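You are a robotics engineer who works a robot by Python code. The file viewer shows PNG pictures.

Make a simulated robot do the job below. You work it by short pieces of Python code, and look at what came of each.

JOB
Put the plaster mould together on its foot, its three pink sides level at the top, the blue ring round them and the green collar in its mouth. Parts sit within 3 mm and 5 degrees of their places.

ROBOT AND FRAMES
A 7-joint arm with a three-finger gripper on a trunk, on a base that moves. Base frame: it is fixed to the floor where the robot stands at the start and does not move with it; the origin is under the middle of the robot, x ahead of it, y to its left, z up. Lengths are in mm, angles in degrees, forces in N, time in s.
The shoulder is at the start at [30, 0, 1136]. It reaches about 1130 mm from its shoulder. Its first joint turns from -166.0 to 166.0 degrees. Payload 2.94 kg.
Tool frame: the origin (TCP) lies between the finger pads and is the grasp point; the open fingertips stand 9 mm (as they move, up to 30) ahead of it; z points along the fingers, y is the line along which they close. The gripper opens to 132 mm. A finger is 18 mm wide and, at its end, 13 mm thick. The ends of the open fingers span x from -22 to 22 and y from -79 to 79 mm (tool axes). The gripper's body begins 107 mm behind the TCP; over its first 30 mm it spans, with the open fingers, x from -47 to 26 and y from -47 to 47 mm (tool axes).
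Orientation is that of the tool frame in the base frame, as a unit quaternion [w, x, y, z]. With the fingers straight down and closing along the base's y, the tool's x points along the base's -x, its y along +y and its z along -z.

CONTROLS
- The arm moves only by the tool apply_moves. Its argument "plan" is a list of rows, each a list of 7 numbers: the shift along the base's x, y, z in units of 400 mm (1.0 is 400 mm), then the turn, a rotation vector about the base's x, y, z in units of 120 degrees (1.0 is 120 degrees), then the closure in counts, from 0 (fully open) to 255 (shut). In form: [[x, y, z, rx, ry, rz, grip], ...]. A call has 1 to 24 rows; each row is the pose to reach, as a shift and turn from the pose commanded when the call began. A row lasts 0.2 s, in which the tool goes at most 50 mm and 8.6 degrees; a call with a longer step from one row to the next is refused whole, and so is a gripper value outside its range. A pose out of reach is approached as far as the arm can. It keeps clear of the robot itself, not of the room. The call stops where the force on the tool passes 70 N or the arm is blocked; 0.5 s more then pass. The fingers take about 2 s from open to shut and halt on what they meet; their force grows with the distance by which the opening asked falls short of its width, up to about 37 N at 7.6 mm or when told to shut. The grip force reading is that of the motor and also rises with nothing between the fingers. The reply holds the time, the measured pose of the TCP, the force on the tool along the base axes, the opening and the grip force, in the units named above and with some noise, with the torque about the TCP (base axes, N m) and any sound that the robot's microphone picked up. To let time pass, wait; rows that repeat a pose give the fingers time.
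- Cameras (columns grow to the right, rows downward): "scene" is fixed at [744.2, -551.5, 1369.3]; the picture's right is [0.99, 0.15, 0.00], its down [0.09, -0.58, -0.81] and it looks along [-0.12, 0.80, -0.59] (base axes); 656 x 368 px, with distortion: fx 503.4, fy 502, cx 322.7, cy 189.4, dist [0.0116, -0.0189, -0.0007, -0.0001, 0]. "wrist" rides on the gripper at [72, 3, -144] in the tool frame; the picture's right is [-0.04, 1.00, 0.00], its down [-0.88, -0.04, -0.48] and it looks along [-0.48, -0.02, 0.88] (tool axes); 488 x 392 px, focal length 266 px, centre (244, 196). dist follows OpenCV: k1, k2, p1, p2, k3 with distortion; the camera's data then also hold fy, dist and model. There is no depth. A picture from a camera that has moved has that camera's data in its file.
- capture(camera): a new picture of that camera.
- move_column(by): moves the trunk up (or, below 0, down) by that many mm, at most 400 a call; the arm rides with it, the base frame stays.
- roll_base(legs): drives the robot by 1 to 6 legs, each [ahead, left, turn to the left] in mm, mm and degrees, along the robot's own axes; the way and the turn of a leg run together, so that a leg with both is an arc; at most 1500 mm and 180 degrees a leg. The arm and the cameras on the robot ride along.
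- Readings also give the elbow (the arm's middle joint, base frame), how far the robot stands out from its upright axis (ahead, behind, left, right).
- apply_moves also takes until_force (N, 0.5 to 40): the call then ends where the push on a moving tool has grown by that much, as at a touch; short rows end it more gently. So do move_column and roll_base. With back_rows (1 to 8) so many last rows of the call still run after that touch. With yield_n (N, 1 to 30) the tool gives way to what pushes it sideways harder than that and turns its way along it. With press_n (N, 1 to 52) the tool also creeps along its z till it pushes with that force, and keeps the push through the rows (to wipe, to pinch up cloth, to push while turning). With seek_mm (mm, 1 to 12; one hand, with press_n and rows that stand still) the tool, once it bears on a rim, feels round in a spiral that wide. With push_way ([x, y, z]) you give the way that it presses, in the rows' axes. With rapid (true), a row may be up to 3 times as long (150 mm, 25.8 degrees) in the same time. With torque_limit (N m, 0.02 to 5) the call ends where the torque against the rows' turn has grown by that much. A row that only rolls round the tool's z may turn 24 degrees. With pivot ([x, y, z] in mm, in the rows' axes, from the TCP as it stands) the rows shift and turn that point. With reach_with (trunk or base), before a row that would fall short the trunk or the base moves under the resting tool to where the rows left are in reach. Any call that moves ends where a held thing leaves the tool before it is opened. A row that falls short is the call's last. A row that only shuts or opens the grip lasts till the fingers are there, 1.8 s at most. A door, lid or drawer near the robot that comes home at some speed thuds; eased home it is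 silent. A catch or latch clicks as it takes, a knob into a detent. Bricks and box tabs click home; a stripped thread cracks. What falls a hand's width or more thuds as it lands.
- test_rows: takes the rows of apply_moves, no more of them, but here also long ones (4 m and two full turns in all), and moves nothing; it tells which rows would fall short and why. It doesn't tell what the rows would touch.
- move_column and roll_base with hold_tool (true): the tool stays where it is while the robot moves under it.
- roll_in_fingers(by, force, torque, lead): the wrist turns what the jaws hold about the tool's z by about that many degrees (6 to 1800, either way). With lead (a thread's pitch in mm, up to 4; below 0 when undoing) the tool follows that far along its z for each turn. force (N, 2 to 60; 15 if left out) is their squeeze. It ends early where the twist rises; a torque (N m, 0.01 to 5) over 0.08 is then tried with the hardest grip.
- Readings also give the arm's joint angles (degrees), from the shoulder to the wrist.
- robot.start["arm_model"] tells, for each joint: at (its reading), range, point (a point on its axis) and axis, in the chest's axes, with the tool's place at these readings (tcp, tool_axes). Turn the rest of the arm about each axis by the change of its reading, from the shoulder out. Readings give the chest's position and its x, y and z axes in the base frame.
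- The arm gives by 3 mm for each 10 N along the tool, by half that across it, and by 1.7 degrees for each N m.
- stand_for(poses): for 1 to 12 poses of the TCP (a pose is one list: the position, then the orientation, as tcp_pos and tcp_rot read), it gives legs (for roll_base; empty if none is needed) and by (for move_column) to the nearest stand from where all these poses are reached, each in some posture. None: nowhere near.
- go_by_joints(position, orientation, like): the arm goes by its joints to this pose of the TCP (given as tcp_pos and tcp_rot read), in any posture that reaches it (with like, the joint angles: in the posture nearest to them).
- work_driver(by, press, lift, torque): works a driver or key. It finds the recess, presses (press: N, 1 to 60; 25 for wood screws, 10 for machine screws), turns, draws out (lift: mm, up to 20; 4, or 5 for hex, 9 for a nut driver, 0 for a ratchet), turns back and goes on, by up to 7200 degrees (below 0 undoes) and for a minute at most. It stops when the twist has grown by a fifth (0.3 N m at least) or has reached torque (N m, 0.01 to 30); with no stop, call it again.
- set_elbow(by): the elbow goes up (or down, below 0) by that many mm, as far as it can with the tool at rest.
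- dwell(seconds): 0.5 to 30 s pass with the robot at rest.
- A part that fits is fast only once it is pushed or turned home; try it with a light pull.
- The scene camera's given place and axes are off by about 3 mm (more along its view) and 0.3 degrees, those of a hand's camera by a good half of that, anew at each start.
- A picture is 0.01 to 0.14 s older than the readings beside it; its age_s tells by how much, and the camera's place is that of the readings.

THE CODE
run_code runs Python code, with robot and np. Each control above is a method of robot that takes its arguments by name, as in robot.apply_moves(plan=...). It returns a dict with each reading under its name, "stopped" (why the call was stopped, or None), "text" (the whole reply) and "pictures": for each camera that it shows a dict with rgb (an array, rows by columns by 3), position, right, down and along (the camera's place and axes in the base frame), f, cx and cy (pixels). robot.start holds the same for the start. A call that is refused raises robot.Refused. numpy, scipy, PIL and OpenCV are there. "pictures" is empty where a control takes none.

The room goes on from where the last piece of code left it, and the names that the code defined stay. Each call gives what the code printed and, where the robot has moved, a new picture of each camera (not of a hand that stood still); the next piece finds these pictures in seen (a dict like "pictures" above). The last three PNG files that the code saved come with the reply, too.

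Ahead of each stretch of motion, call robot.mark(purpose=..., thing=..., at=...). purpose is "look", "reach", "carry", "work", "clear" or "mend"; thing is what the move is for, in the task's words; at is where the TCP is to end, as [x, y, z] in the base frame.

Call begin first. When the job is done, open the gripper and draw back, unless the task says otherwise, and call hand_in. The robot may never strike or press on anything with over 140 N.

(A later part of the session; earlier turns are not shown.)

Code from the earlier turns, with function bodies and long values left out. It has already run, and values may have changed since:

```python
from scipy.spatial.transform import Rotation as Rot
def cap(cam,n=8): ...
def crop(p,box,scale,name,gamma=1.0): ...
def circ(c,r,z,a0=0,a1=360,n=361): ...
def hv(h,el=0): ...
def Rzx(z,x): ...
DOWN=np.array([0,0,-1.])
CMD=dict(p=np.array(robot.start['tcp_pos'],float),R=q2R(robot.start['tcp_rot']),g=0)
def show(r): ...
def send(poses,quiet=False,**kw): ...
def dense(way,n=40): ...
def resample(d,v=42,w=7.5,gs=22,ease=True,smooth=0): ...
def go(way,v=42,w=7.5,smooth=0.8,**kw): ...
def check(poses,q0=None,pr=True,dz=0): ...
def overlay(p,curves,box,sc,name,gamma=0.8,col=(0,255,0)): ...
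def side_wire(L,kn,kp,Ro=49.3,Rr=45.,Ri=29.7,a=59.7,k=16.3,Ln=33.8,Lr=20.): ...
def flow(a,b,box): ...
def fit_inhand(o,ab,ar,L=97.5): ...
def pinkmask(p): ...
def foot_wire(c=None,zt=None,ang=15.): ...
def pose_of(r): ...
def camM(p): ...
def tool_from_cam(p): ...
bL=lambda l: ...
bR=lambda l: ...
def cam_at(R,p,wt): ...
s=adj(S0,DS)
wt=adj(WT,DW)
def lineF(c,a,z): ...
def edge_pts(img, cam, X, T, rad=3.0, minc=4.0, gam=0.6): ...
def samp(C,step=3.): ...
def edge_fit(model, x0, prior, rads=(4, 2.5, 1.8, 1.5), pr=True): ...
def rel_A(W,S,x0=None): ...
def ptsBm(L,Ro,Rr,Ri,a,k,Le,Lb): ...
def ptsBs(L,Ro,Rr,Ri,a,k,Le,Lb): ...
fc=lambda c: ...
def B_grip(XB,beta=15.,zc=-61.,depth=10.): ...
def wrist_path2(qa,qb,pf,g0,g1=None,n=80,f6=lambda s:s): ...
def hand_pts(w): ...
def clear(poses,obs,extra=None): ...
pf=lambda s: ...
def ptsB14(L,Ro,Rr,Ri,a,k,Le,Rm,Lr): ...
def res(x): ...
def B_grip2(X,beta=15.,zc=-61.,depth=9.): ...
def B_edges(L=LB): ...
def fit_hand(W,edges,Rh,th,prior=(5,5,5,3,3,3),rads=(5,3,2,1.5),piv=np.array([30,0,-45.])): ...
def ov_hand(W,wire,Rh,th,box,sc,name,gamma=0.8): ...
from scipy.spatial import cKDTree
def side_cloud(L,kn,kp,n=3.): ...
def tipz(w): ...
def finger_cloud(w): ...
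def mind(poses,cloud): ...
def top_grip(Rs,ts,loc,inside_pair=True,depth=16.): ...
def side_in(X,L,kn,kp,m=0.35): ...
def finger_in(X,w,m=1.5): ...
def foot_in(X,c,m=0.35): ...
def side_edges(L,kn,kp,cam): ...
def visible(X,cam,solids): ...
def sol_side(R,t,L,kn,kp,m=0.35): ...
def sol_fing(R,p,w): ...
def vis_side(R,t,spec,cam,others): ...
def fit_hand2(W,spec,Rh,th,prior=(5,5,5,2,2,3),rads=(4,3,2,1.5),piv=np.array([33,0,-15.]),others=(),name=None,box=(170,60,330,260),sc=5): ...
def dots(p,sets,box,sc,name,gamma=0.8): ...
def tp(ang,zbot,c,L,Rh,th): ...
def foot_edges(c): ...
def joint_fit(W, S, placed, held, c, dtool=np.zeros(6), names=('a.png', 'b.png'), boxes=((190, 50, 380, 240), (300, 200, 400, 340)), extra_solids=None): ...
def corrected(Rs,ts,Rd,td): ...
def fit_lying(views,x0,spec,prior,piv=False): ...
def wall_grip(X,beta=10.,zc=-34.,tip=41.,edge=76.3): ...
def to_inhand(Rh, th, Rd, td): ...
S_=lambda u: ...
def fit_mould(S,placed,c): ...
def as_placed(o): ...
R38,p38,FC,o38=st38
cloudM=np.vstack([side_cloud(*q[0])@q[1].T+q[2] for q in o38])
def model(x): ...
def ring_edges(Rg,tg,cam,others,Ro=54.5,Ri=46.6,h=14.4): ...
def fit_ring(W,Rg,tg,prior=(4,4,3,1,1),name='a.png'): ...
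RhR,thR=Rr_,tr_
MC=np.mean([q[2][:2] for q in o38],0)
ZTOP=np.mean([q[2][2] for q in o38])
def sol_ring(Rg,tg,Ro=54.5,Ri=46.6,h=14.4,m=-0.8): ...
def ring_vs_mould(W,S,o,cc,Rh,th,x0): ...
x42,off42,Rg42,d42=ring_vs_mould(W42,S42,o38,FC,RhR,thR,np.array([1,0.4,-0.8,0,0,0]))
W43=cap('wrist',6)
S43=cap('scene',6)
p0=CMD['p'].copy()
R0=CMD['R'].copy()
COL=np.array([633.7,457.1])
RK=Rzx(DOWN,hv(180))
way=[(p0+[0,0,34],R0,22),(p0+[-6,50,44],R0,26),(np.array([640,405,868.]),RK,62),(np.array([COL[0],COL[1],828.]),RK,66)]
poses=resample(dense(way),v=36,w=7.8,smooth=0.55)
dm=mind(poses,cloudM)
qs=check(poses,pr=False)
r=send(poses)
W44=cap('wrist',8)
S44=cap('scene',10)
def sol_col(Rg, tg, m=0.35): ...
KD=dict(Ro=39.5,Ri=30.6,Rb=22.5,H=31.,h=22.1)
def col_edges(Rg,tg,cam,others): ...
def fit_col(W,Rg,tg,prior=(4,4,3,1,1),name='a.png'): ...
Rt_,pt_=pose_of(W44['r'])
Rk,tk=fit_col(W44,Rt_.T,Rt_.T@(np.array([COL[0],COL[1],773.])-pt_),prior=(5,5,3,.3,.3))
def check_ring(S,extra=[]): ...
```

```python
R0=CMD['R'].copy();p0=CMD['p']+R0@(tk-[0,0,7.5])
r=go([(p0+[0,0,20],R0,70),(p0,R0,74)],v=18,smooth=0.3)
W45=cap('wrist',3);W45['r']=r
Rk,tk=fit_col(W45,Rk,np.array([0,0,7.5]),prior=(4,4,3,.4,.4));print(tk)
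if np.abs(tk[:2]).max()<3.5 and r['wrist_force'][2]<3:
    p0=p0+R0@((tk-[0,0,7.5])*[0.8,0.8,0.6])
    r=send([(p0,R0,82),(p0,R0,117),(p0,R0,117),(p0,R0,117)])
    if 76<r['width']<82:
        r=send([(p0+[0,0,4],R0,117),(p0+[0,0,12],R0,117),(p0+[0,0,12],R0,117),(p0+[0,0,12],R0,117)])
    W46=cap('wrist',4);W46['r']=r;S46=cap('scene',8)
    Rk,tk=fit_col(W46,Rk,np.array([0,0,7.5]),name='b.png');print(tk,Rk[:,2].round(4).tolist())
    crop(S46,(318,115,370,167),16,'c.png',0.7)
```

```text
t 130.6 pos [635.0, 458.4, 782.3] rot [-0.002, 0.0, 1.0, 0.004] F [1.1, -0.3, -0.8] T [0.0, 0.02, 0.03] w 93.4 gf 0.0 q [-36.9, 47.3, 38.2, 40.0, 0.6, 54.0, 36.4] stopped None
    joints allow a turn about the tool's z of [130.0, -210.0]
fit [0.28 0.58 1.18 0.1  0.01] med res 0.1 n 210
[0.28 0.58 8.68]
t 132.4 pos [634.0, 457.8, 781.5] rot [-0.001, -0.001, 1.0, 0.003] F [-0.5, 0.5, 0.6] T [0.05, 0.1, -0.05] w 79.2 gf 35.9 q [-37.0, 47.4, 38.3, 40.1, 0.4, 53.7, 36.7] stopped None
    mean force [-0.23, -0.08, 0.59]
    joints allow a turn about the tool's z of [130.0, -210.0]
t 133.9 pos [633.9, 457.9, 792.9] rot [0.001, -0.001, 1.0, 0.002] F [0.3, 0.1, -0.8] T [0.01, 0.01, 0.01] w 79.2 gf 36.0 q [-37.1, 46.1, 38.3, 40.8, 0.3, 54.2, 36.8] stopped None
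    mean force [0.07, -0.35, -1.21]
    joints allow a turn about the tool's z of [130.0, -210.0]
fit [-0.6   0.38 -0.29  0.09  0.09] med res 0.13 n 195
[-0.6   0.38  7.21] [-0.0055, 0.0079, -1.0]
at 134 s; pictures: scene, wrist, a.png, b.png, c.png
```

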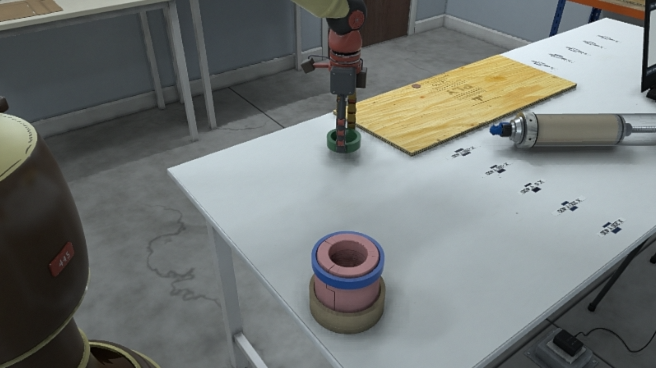

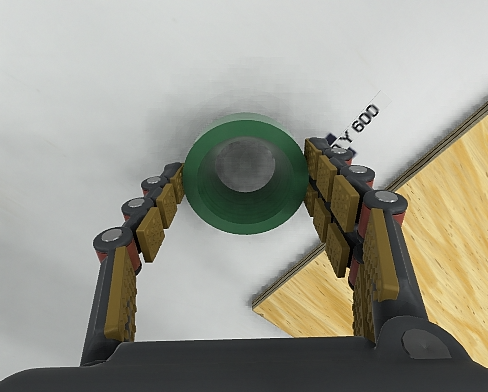

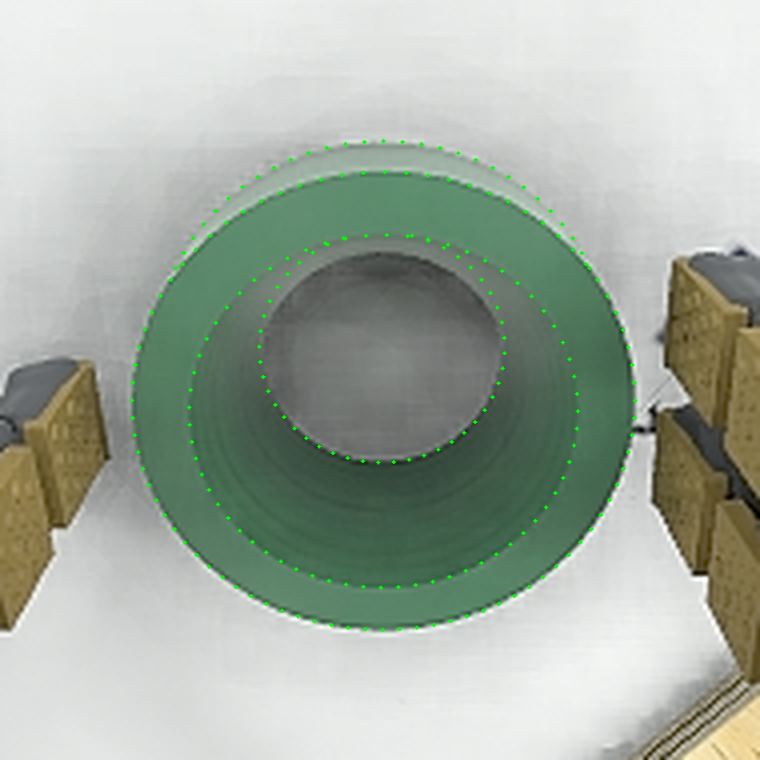

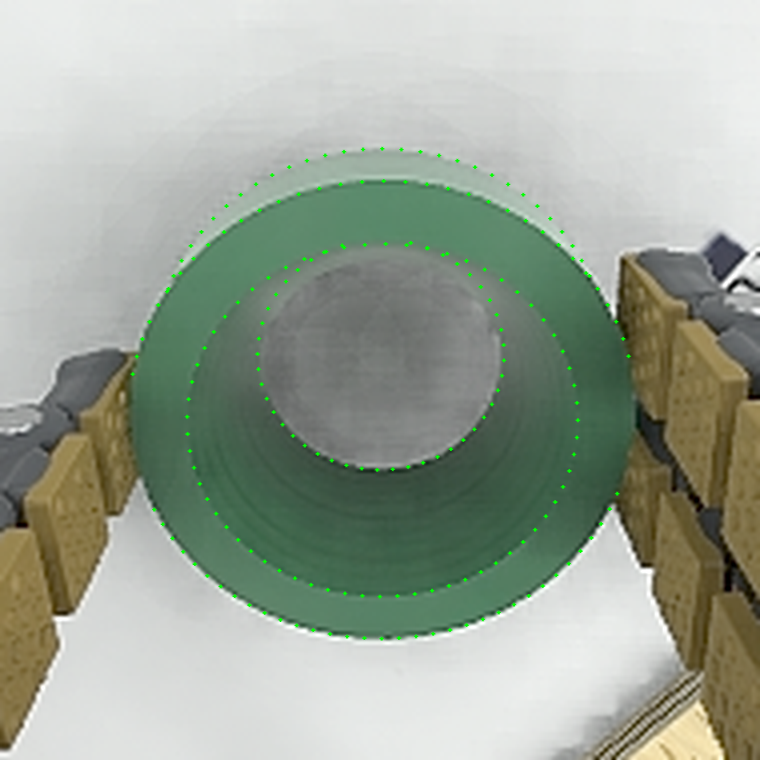

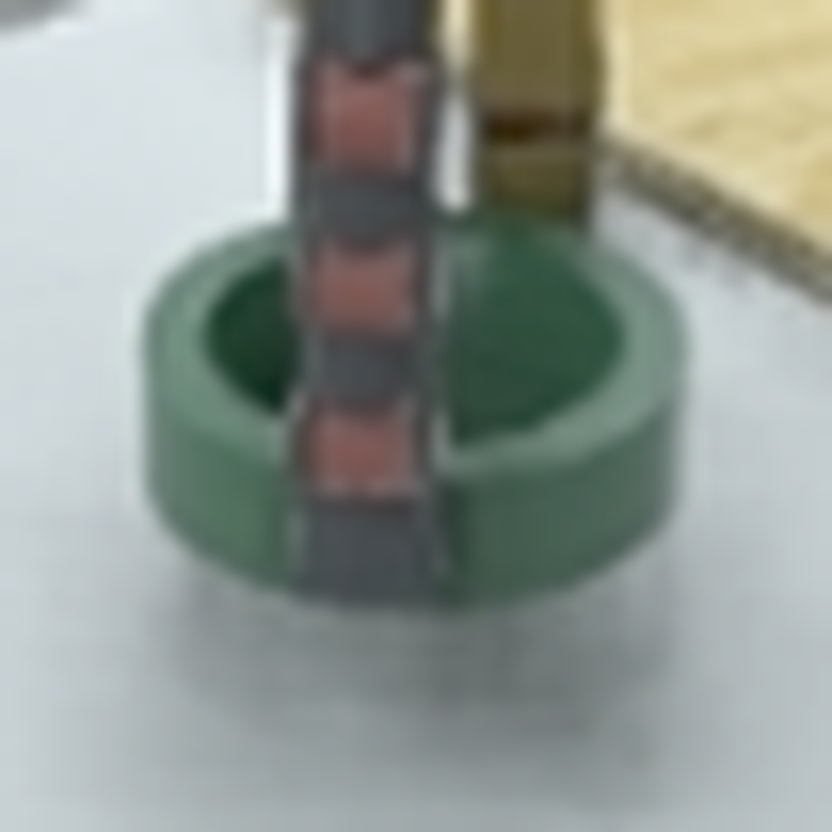

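```python
RhK,thK=Rk,tk
R0=CMD['R'].copy();tgt=np.array([MC[0]-0.4-0.8,MC[1]-0.2,ZTOP+7+39.7])-R0@(thK*[1,1,0])
pc=CMD['p'].copy()
way=[(pc+[2,-15,40],R0,117),(np.array([672,180,905.]),R0,117),(tgt+[-3,22,14],R0,117),(tgt,R0,117)]
poses=resample(dense(way),v=36,smooth=0.8)
cK=np.vstack([circ([0,0],27.5,-32,n=60),circ([0,0],39.5,-22,n=60)])@RhK.T+thK
TM=cKDTree(np.vstack([cloudM,circ(MC,54.5,ZTOP-4,n=90)]))
dm=[round(TM.query(cK@R.T+p)[0].min()) for p,R,g in poses];print(dm)
if min(dm[:-2])>12:
    robot.mark(purpose='carry',thing='green collar',at=[float(tgt[0]),float(tgt[1]),float(ZTOP+29.4)])
    r=send(poses)
    W47=cap('wrist',8);W47['r']=r;S47=cap('scene',8)
def col_vs_mould(W,S,o,cc,Rh,th,x0,held=True,prior=[5,5,5,.25,.25,.25,2,2,1,1,.7,.7,.7]):
    R0_,p0_=pose_of(W['r']);w=W['r']['width'];mc0=np.mean([q[2] for q in o],0);tr=mc0+[-0.2,0,-18.2]
    def state(x):
        R=Rot.from_rotvec(np.radians(x[3:6])).as_matrix()@R0_;p=p0_+x[:3];d=np.array([x[6],x[7],0])
        Rq=Rot.from_rotvec(np.radians([x[8],x[9],0])).as_matrix()@Rh
        return (R,p,d,R@Rq,R@(th+x[10:13])+p) if held else(R,p,d,Rq,th+x[10:13]+d)
    x=np.concatenate([x0,[-0.4,0.1],np.zeros(5)])
    for it in range(2):
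        R,p,d,Rg,tg=state(x);cams=[cam_at(R,p,wt),s];E=[]
        for cam in cams:
            base=[sol_fing(R,p,w),lambda Q:foot_in(Q-d,cc)];sides=[sol_side(q[1],q[2]+d,*q[0],m=-0.6) for q in o];XX=[];TT=[];rg=[sol_ring(np.eye(3),tr+d)];kk=[sol_col(Rg,tg,-0.8)]
            for j,(spec,Rs,ts) in enumerate(o):
                X,T=vis_side(Rs,ts+d,spec,cam,base+rg+kk+sides[:j]+sides[j+1:]);XX.append(X@Rs.T+ts);TT.append(T@Rs.T)
            X,T=foot_edges(cc);ok=visible(X+d,np.array(cam['position']),base+sides+rg+kk);XX.append(X[ok]);TT.append(T[ok])
            X,T=ring_edges(np.eye(3),tr+d,cam,base+sides+kk);XX.append(X+tr);TT.append(T)
            Xk,Tk=col_edges(Rg,tg,cam,base+sides+rg);ok=Xk[:,2]>-25
            E.append((np.vstack(XX),np.vstack(TT),Xk[ok],Tk[ok]))
        def model(x):
            R,p,d,Rg,tg=state(x);out=[]
            for im,cam,(X,T,Xr,Tr) in zip((W,S),[cam_at(R,p,wt),s],E): out+=[(im['f32'],cam,X+d,T),(im['f32'],cam,Xr@Rg.T+tg,Tr@Rg.T)]
            return out
        x=edge_fit(model,x,prior,(3,2,1.5) if it==0 else(2,1.3),pr=it==1)
    M=model(x);R,p,d,Rg,tg=state(x)
    dots(M[0][1]|{'rgb':W['rgb']},[M[0][2],M[1][2]],(135,55,355,275),4,'a.png',0.7);dots(s|{'rgb':S['rgb']},[M[2][2],M[3][2]],(295,195,400,340),7,'b.png',0.7)
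    b=tg-Rg[:,2]*KD['h'];print('flange underside - mould top',b-mc0-d,'up',Rg[:,2].round(4).tolist(),'mould shift',d)
    return x,b-mc0-d,Rg,d
x47,off47,Rg47,d47=col_vs_mould(W47,S47,o38,FC,RhK,thK,np.array([0.8,0.2,0.4,0,0,0]))
```

```text
[371, 349, 318, 285, 252, 219, 186, 153, 122, 91, 61, 36, 19, 19, 15, 7]
t 137.6 pos [695.3, -8.1, 899.1] rot [0.0, -0.002, 1.0, 0.002] F [1.5, -0.3, -1.6] T [0.02, 0.01, 0.0] w 79.2 gf 36.0 q [0.9, 21.4, 46.4, 59.5, 0.5, 52.3, -1.3] stopped None
    joints allow a turn about the tool's z of [170.0, -170.0]
fit [ 0.74  0.08  0.88  0.41  0.22  0.21 -0.22 -0.01 -0.17 -0.69 -0.01 -0.01  0.28] med res 0.18 n 1199
flange underside - mould top [-0.25 -2.97 16.26] up [-0.0027, -0.0063, 1.0] mould shift [-0.22 -0.01  0.  ]
at 138 s; pictures: scene, wrist, a.png, b.png
```

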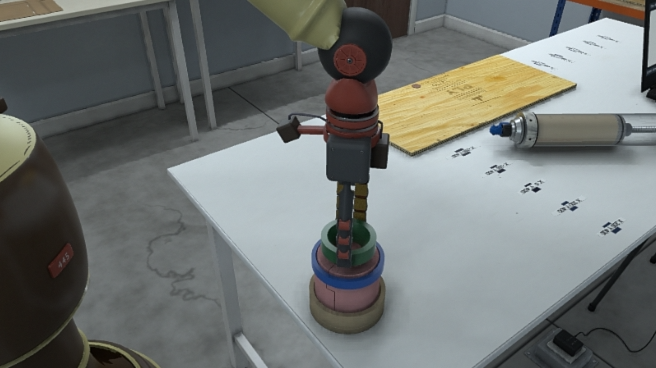

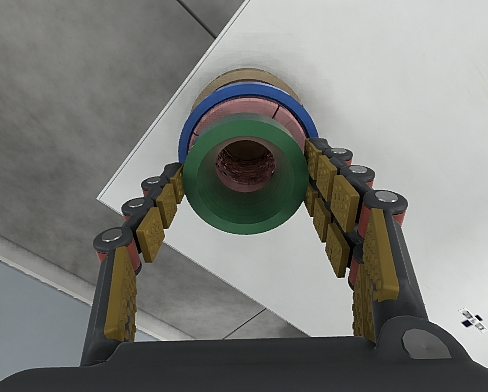

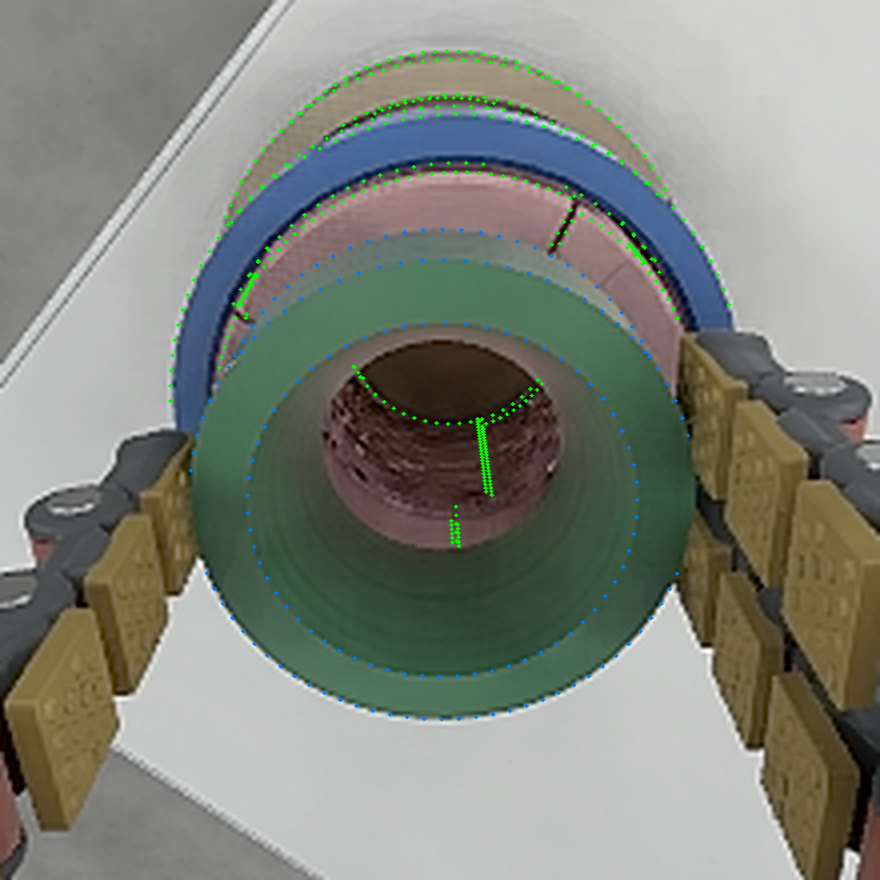

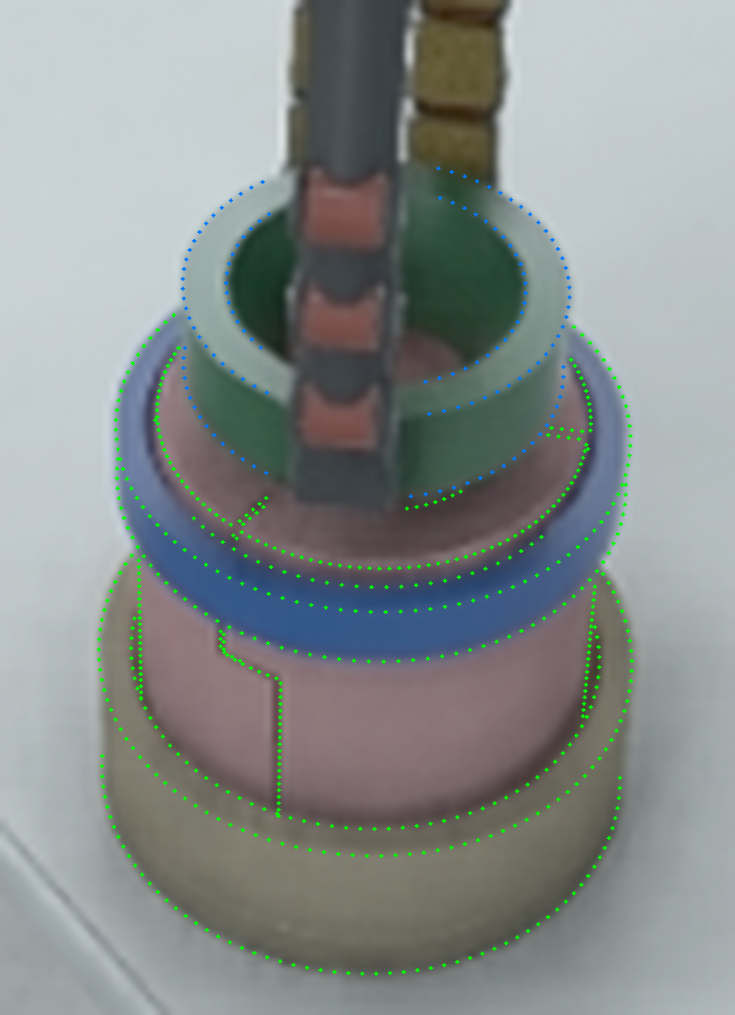

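```python
Rt_,pt_=pose_of(W47['r']);want=pt_[:2]-off47[:2];print(CMD['p'],want)
p0=CMD['p']+[0,1.6,0];R0=CMD['R'].copy()
r=send([(p0+[0,0,-2],R0,117),(p0+[0,0,-4],R0,117)])
W48=cap('wrist',6);W48['r']=r;S48=cap('scene',6)
x48,off48,Rg48,d48=col_vs_mould(W48,S48,o38,FC,RhK,thK,x47[:6])
```

```text
[695.35  -5.02 900.84] [695.55  -5.13]
t 138.5 pos [694.7, -3.9, 896.8] rot [0.0, -0.001, 1.0, 0.002] F [-0.3, 0.3, -1.8] T [0.0, 0.03, 0.01] w 79.2 gf 35.9 q [0.5, 21.2, 47.6, 58.6, 0.5, 52.3, -1.0] stopped None
    joints allow a turn about the tool's z of [170.0, -170.0]
fit [ 1.19 -0.51  0.    0.49  0.19  0.24 -0.2   0.   -0.04 -0.71 -0.    0.01  0.29] med res 0.19 n 1205
flange underside - mould top [-0.4   0.64 13.07] up [-0.0037, -0.0054, 1.0] mould shift [-0.2  0.   0. ]
at 138 s; pictures: scene, wrist, a.png, b.png
```

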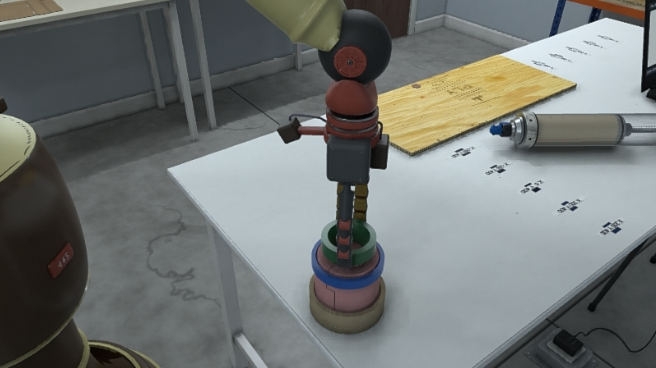

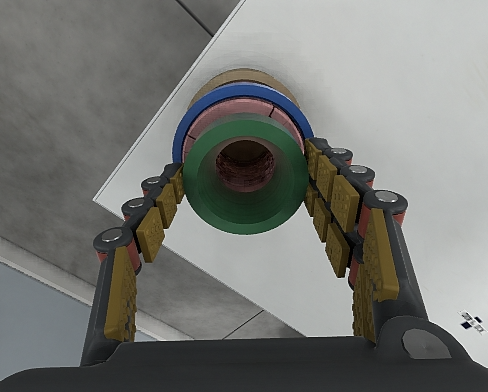

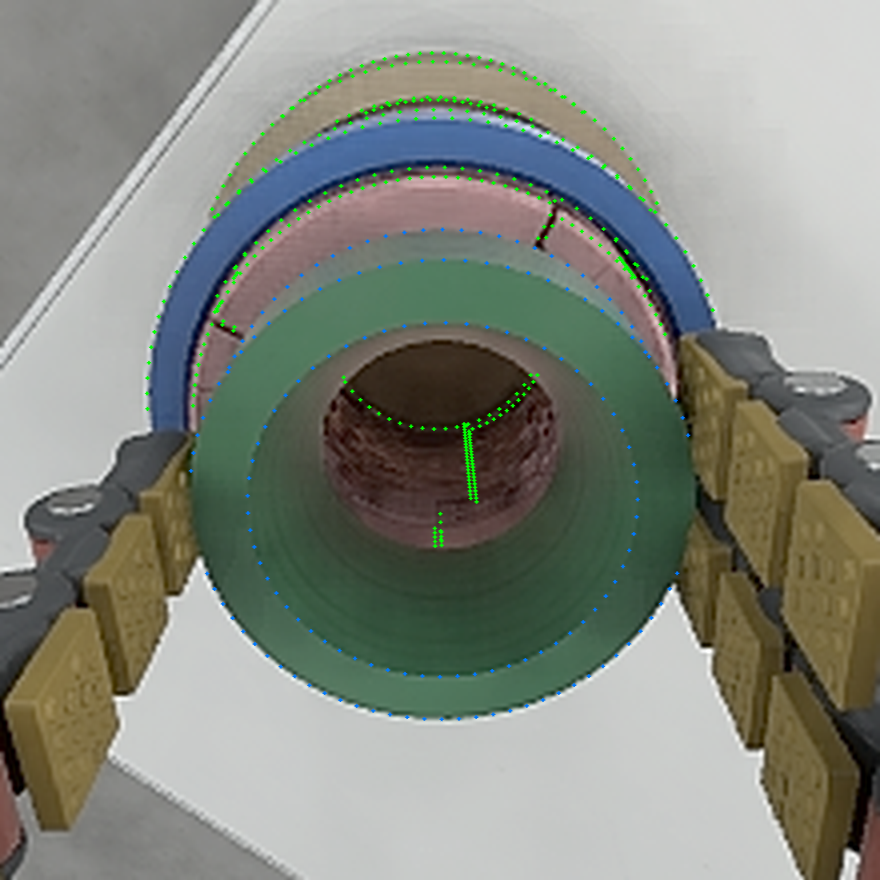

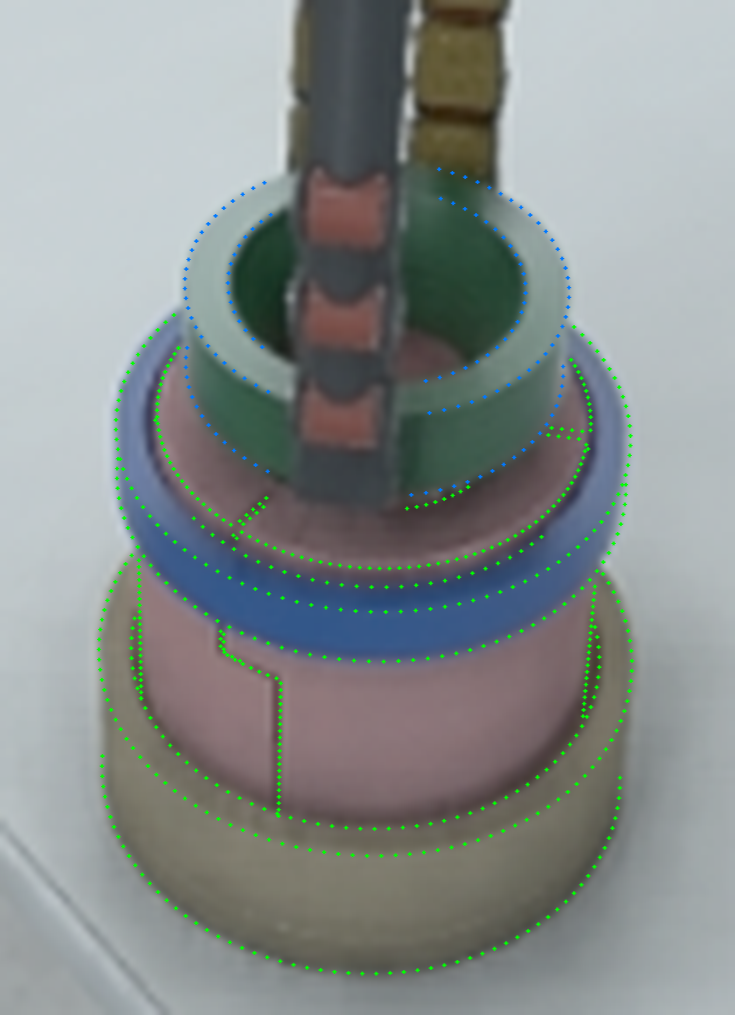

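```python
p0=CMD['p']+[0,-0.6,0];R0=CMD['R'].copy()
r=send([(p0+[0,0,-z],R0,117) for z in(2,4,6,9,12,14,16,18,20)],until_force=5)
W49=cap('wrist',6);W49['r']=r;S49=cap('scene',6)
x49,off49,Rg49,d49=col_vs_mould(W49,S49,o38,FC,RhK,thK,x48[:6])
```

```text
t 140.7 pos [695.4, -4.9, 885.1] rot [0.0, -0.002, 1.0, 0.002] F [0.3, 0.6, -0.3] T [-0.03, -0.01, 0.01] w 79.2 gf 36.7 q [0.5, 22.2, 47.9, 58.3, 0.4, 51.3, -1.0] stopped stopped in row 9: the force on the tool changed by as much as was asked; the commanded pose now lies on the row's line, as far along as the tool got
    joints allow a turn about the tool's z of [170.0, -170.0]
    stopped in row 9 the force on the tool changed by as much as was asked; the commanded pose now lies on the row's line, as far along as the tool got
fit [ 1.21 -0.38  0.17  0.79 -0.04 -0.12 -0.05  0.14 -0.05 -0.37 -0.11 -0.    0.38] med res 0.18 n 1155
flange underside - mould top [ 0.26 -0.22  1.45] up [-0.0017, -0.0107, 0.9999] mould shift [-0.05  0.14  0.  ]
at 141 s; pictures: scene, wrist, a.png, b.png
```

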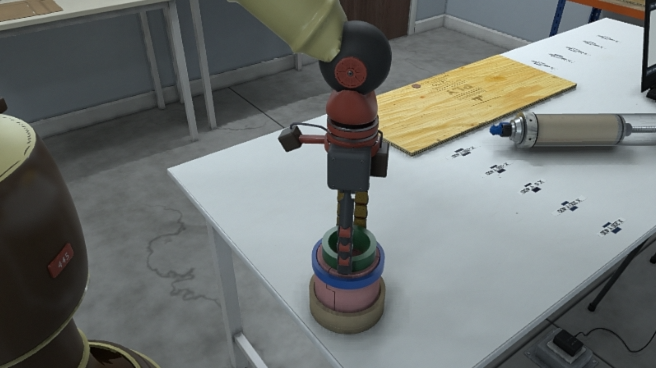

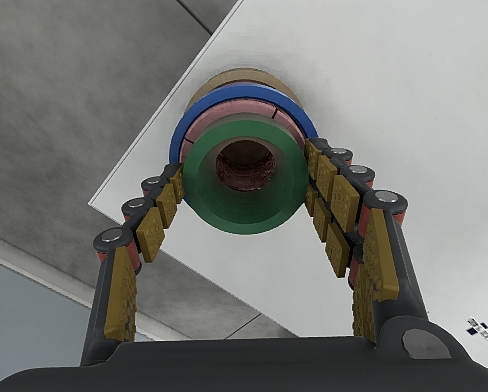

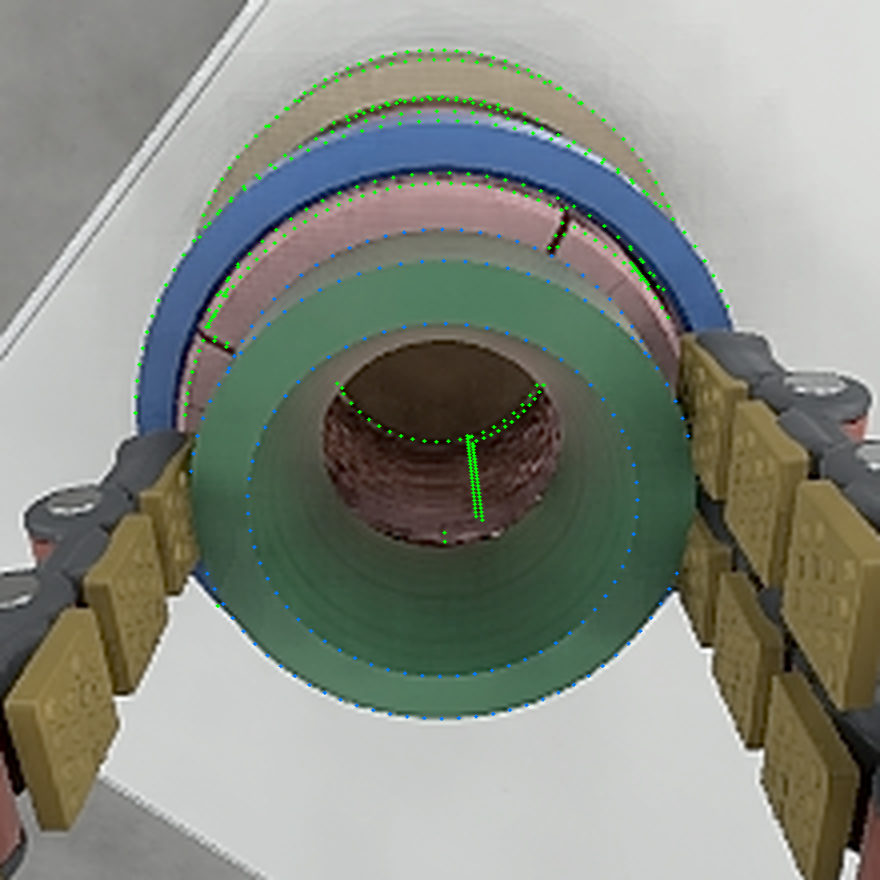

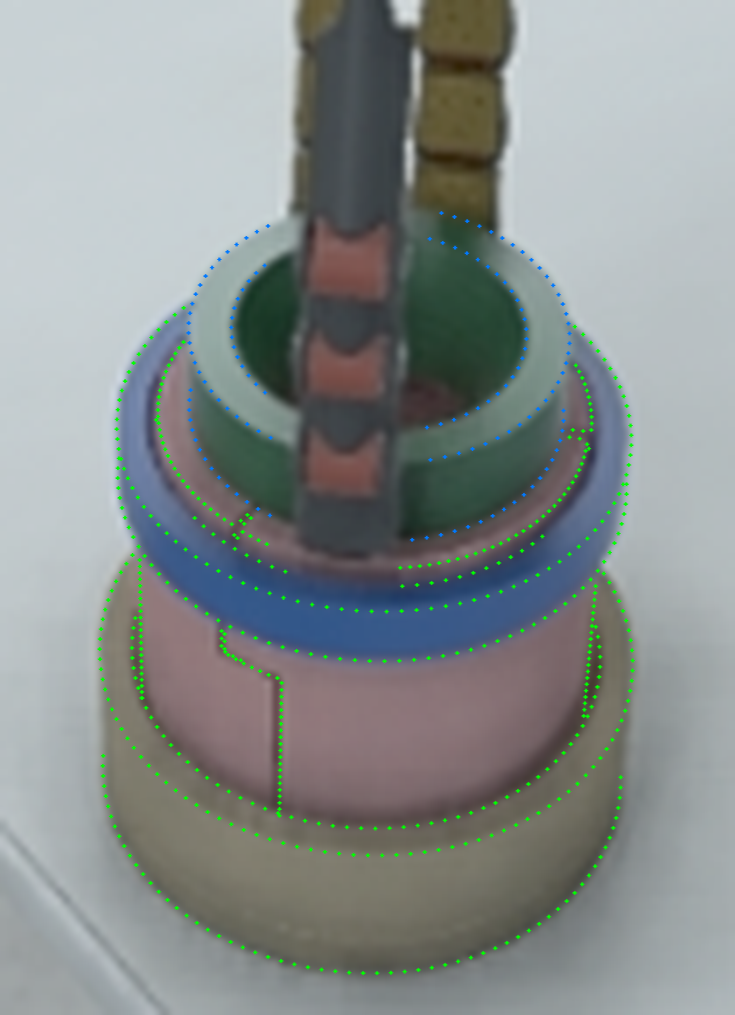

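```python
p0=CMD['p'].copy();R0=CMD['R'].copy();pend=p0+[-70,15,115]
robot.mark(purpose='clear',thing='green collar',at=[float(v) for v in pend])
r=send([(p0,R0,66)])
r=go([(p0+[0,0,45],R0,40),(pend,R0,0)],v=30,smooth=0.6)
W50=cap('wrist',10);W50['r']=r;S50=cap('scene',12)
x50,off50,Rg50,d50=col_vs_mould(W50,S50,o38,FC,np.eye(3),np.array([MC[0],MC[1],ZTOP+22.1+1]),np.array([1,0,0,0,0,0.]),held=False,prior=[5,5,5,.3,.3,.3,2,2,2,2,2,2,3])
crop(W50,(170,100,320,250),6,'a.png',0.7);crop(S50,(295,205,400,340),8,'c.png',0.7)
```

```text
t 141.6 pos [694.4, -2.7, 885.0] rot [0.0, -0.002, 1.0, 0.002] F [0.5, 0.5, 0.2] T [0.01, 0.02, -0.02] w 96.9 gf 0.1 q [0.5, 22.2, 47.9, 58.3, 0.3, 51.3, -0.9] stopped None
    mean force [-0.11, 0.23, 0.18]
    joints allow a turn about the tool's z of [170.0, -170.0]
t 143.3 pos [625.8, 13.3, 998.4] rot [0.0, 0.001, 1.0, 0.002] F [0.2, 0.6, 0.2] T [0.02, 0.03, -0.03] w 131.5 gf 0.1 q [-0.9, 4.9, 47.8, 70.6, 0.5, 56.6, 0.8] stopped None
    joints allow a turn about the tool's z of [170.0, -170.0]
fit [ 1.13 -2.61  0.5   0.58  0.24 -0.02 -0.08  0.02  0.19  0.03  0.3   0.05 -0.07] med res 0.18 n 1402
flange underside - mould top [0.29 0.12 0.93] up [0.0005, -0.0034, 1.0] mould shift [-0.08  0.02  0.  ]
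at 143 s; pictures: scene, wrist, b.png, a.png, c.png
```

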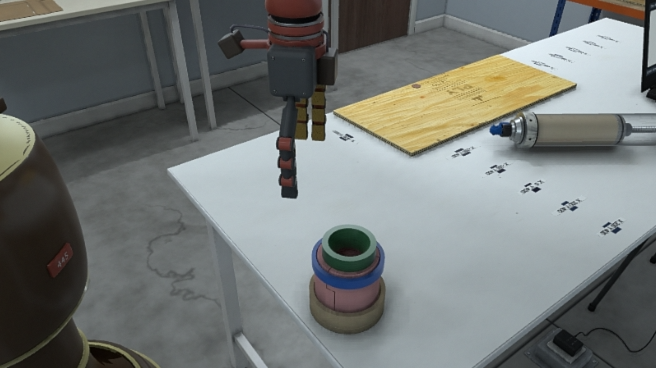

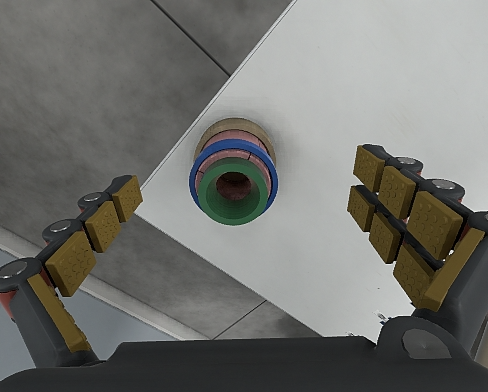

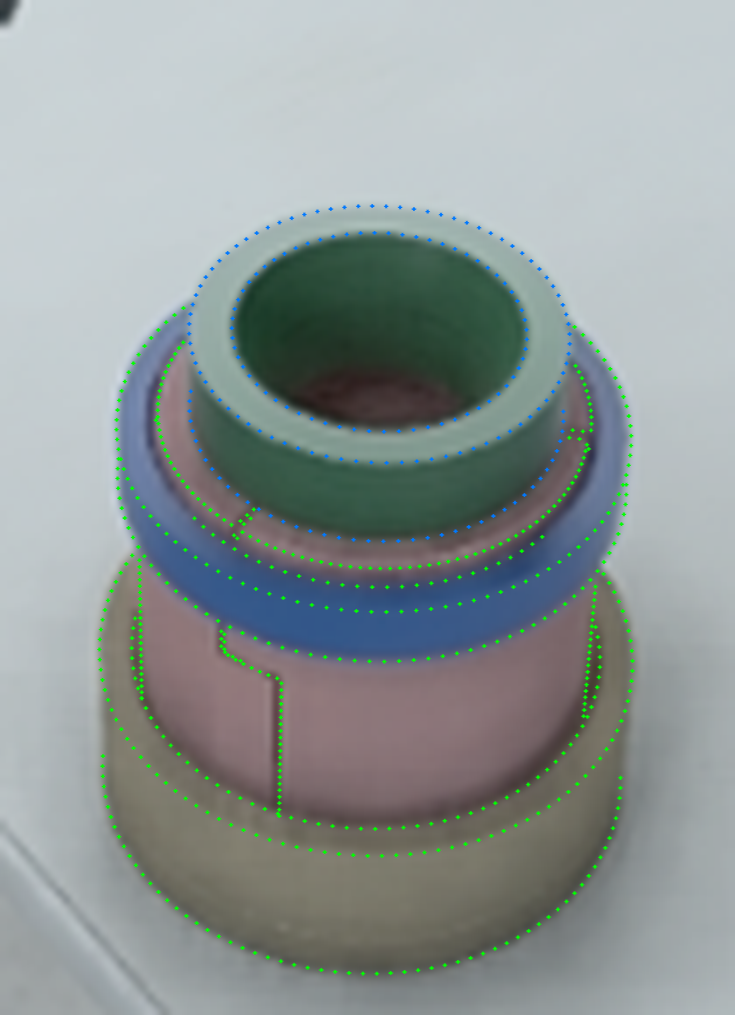

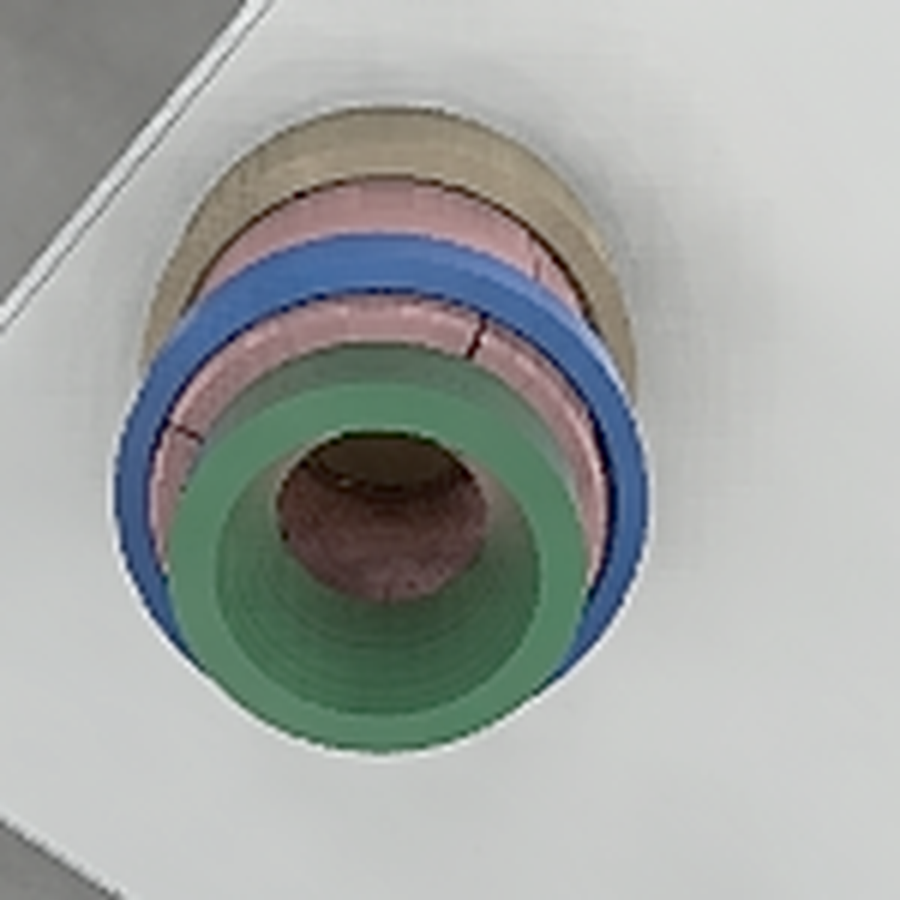

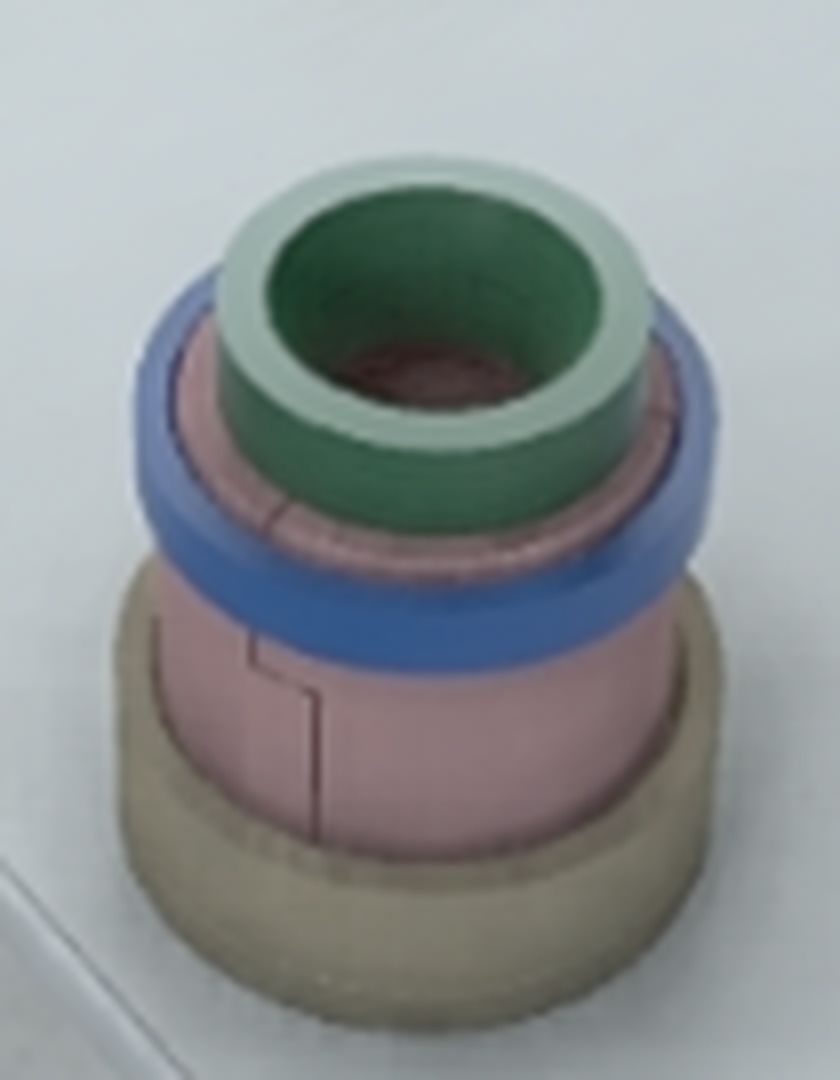

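Request:
hand_in()

```text
Handed in.
```

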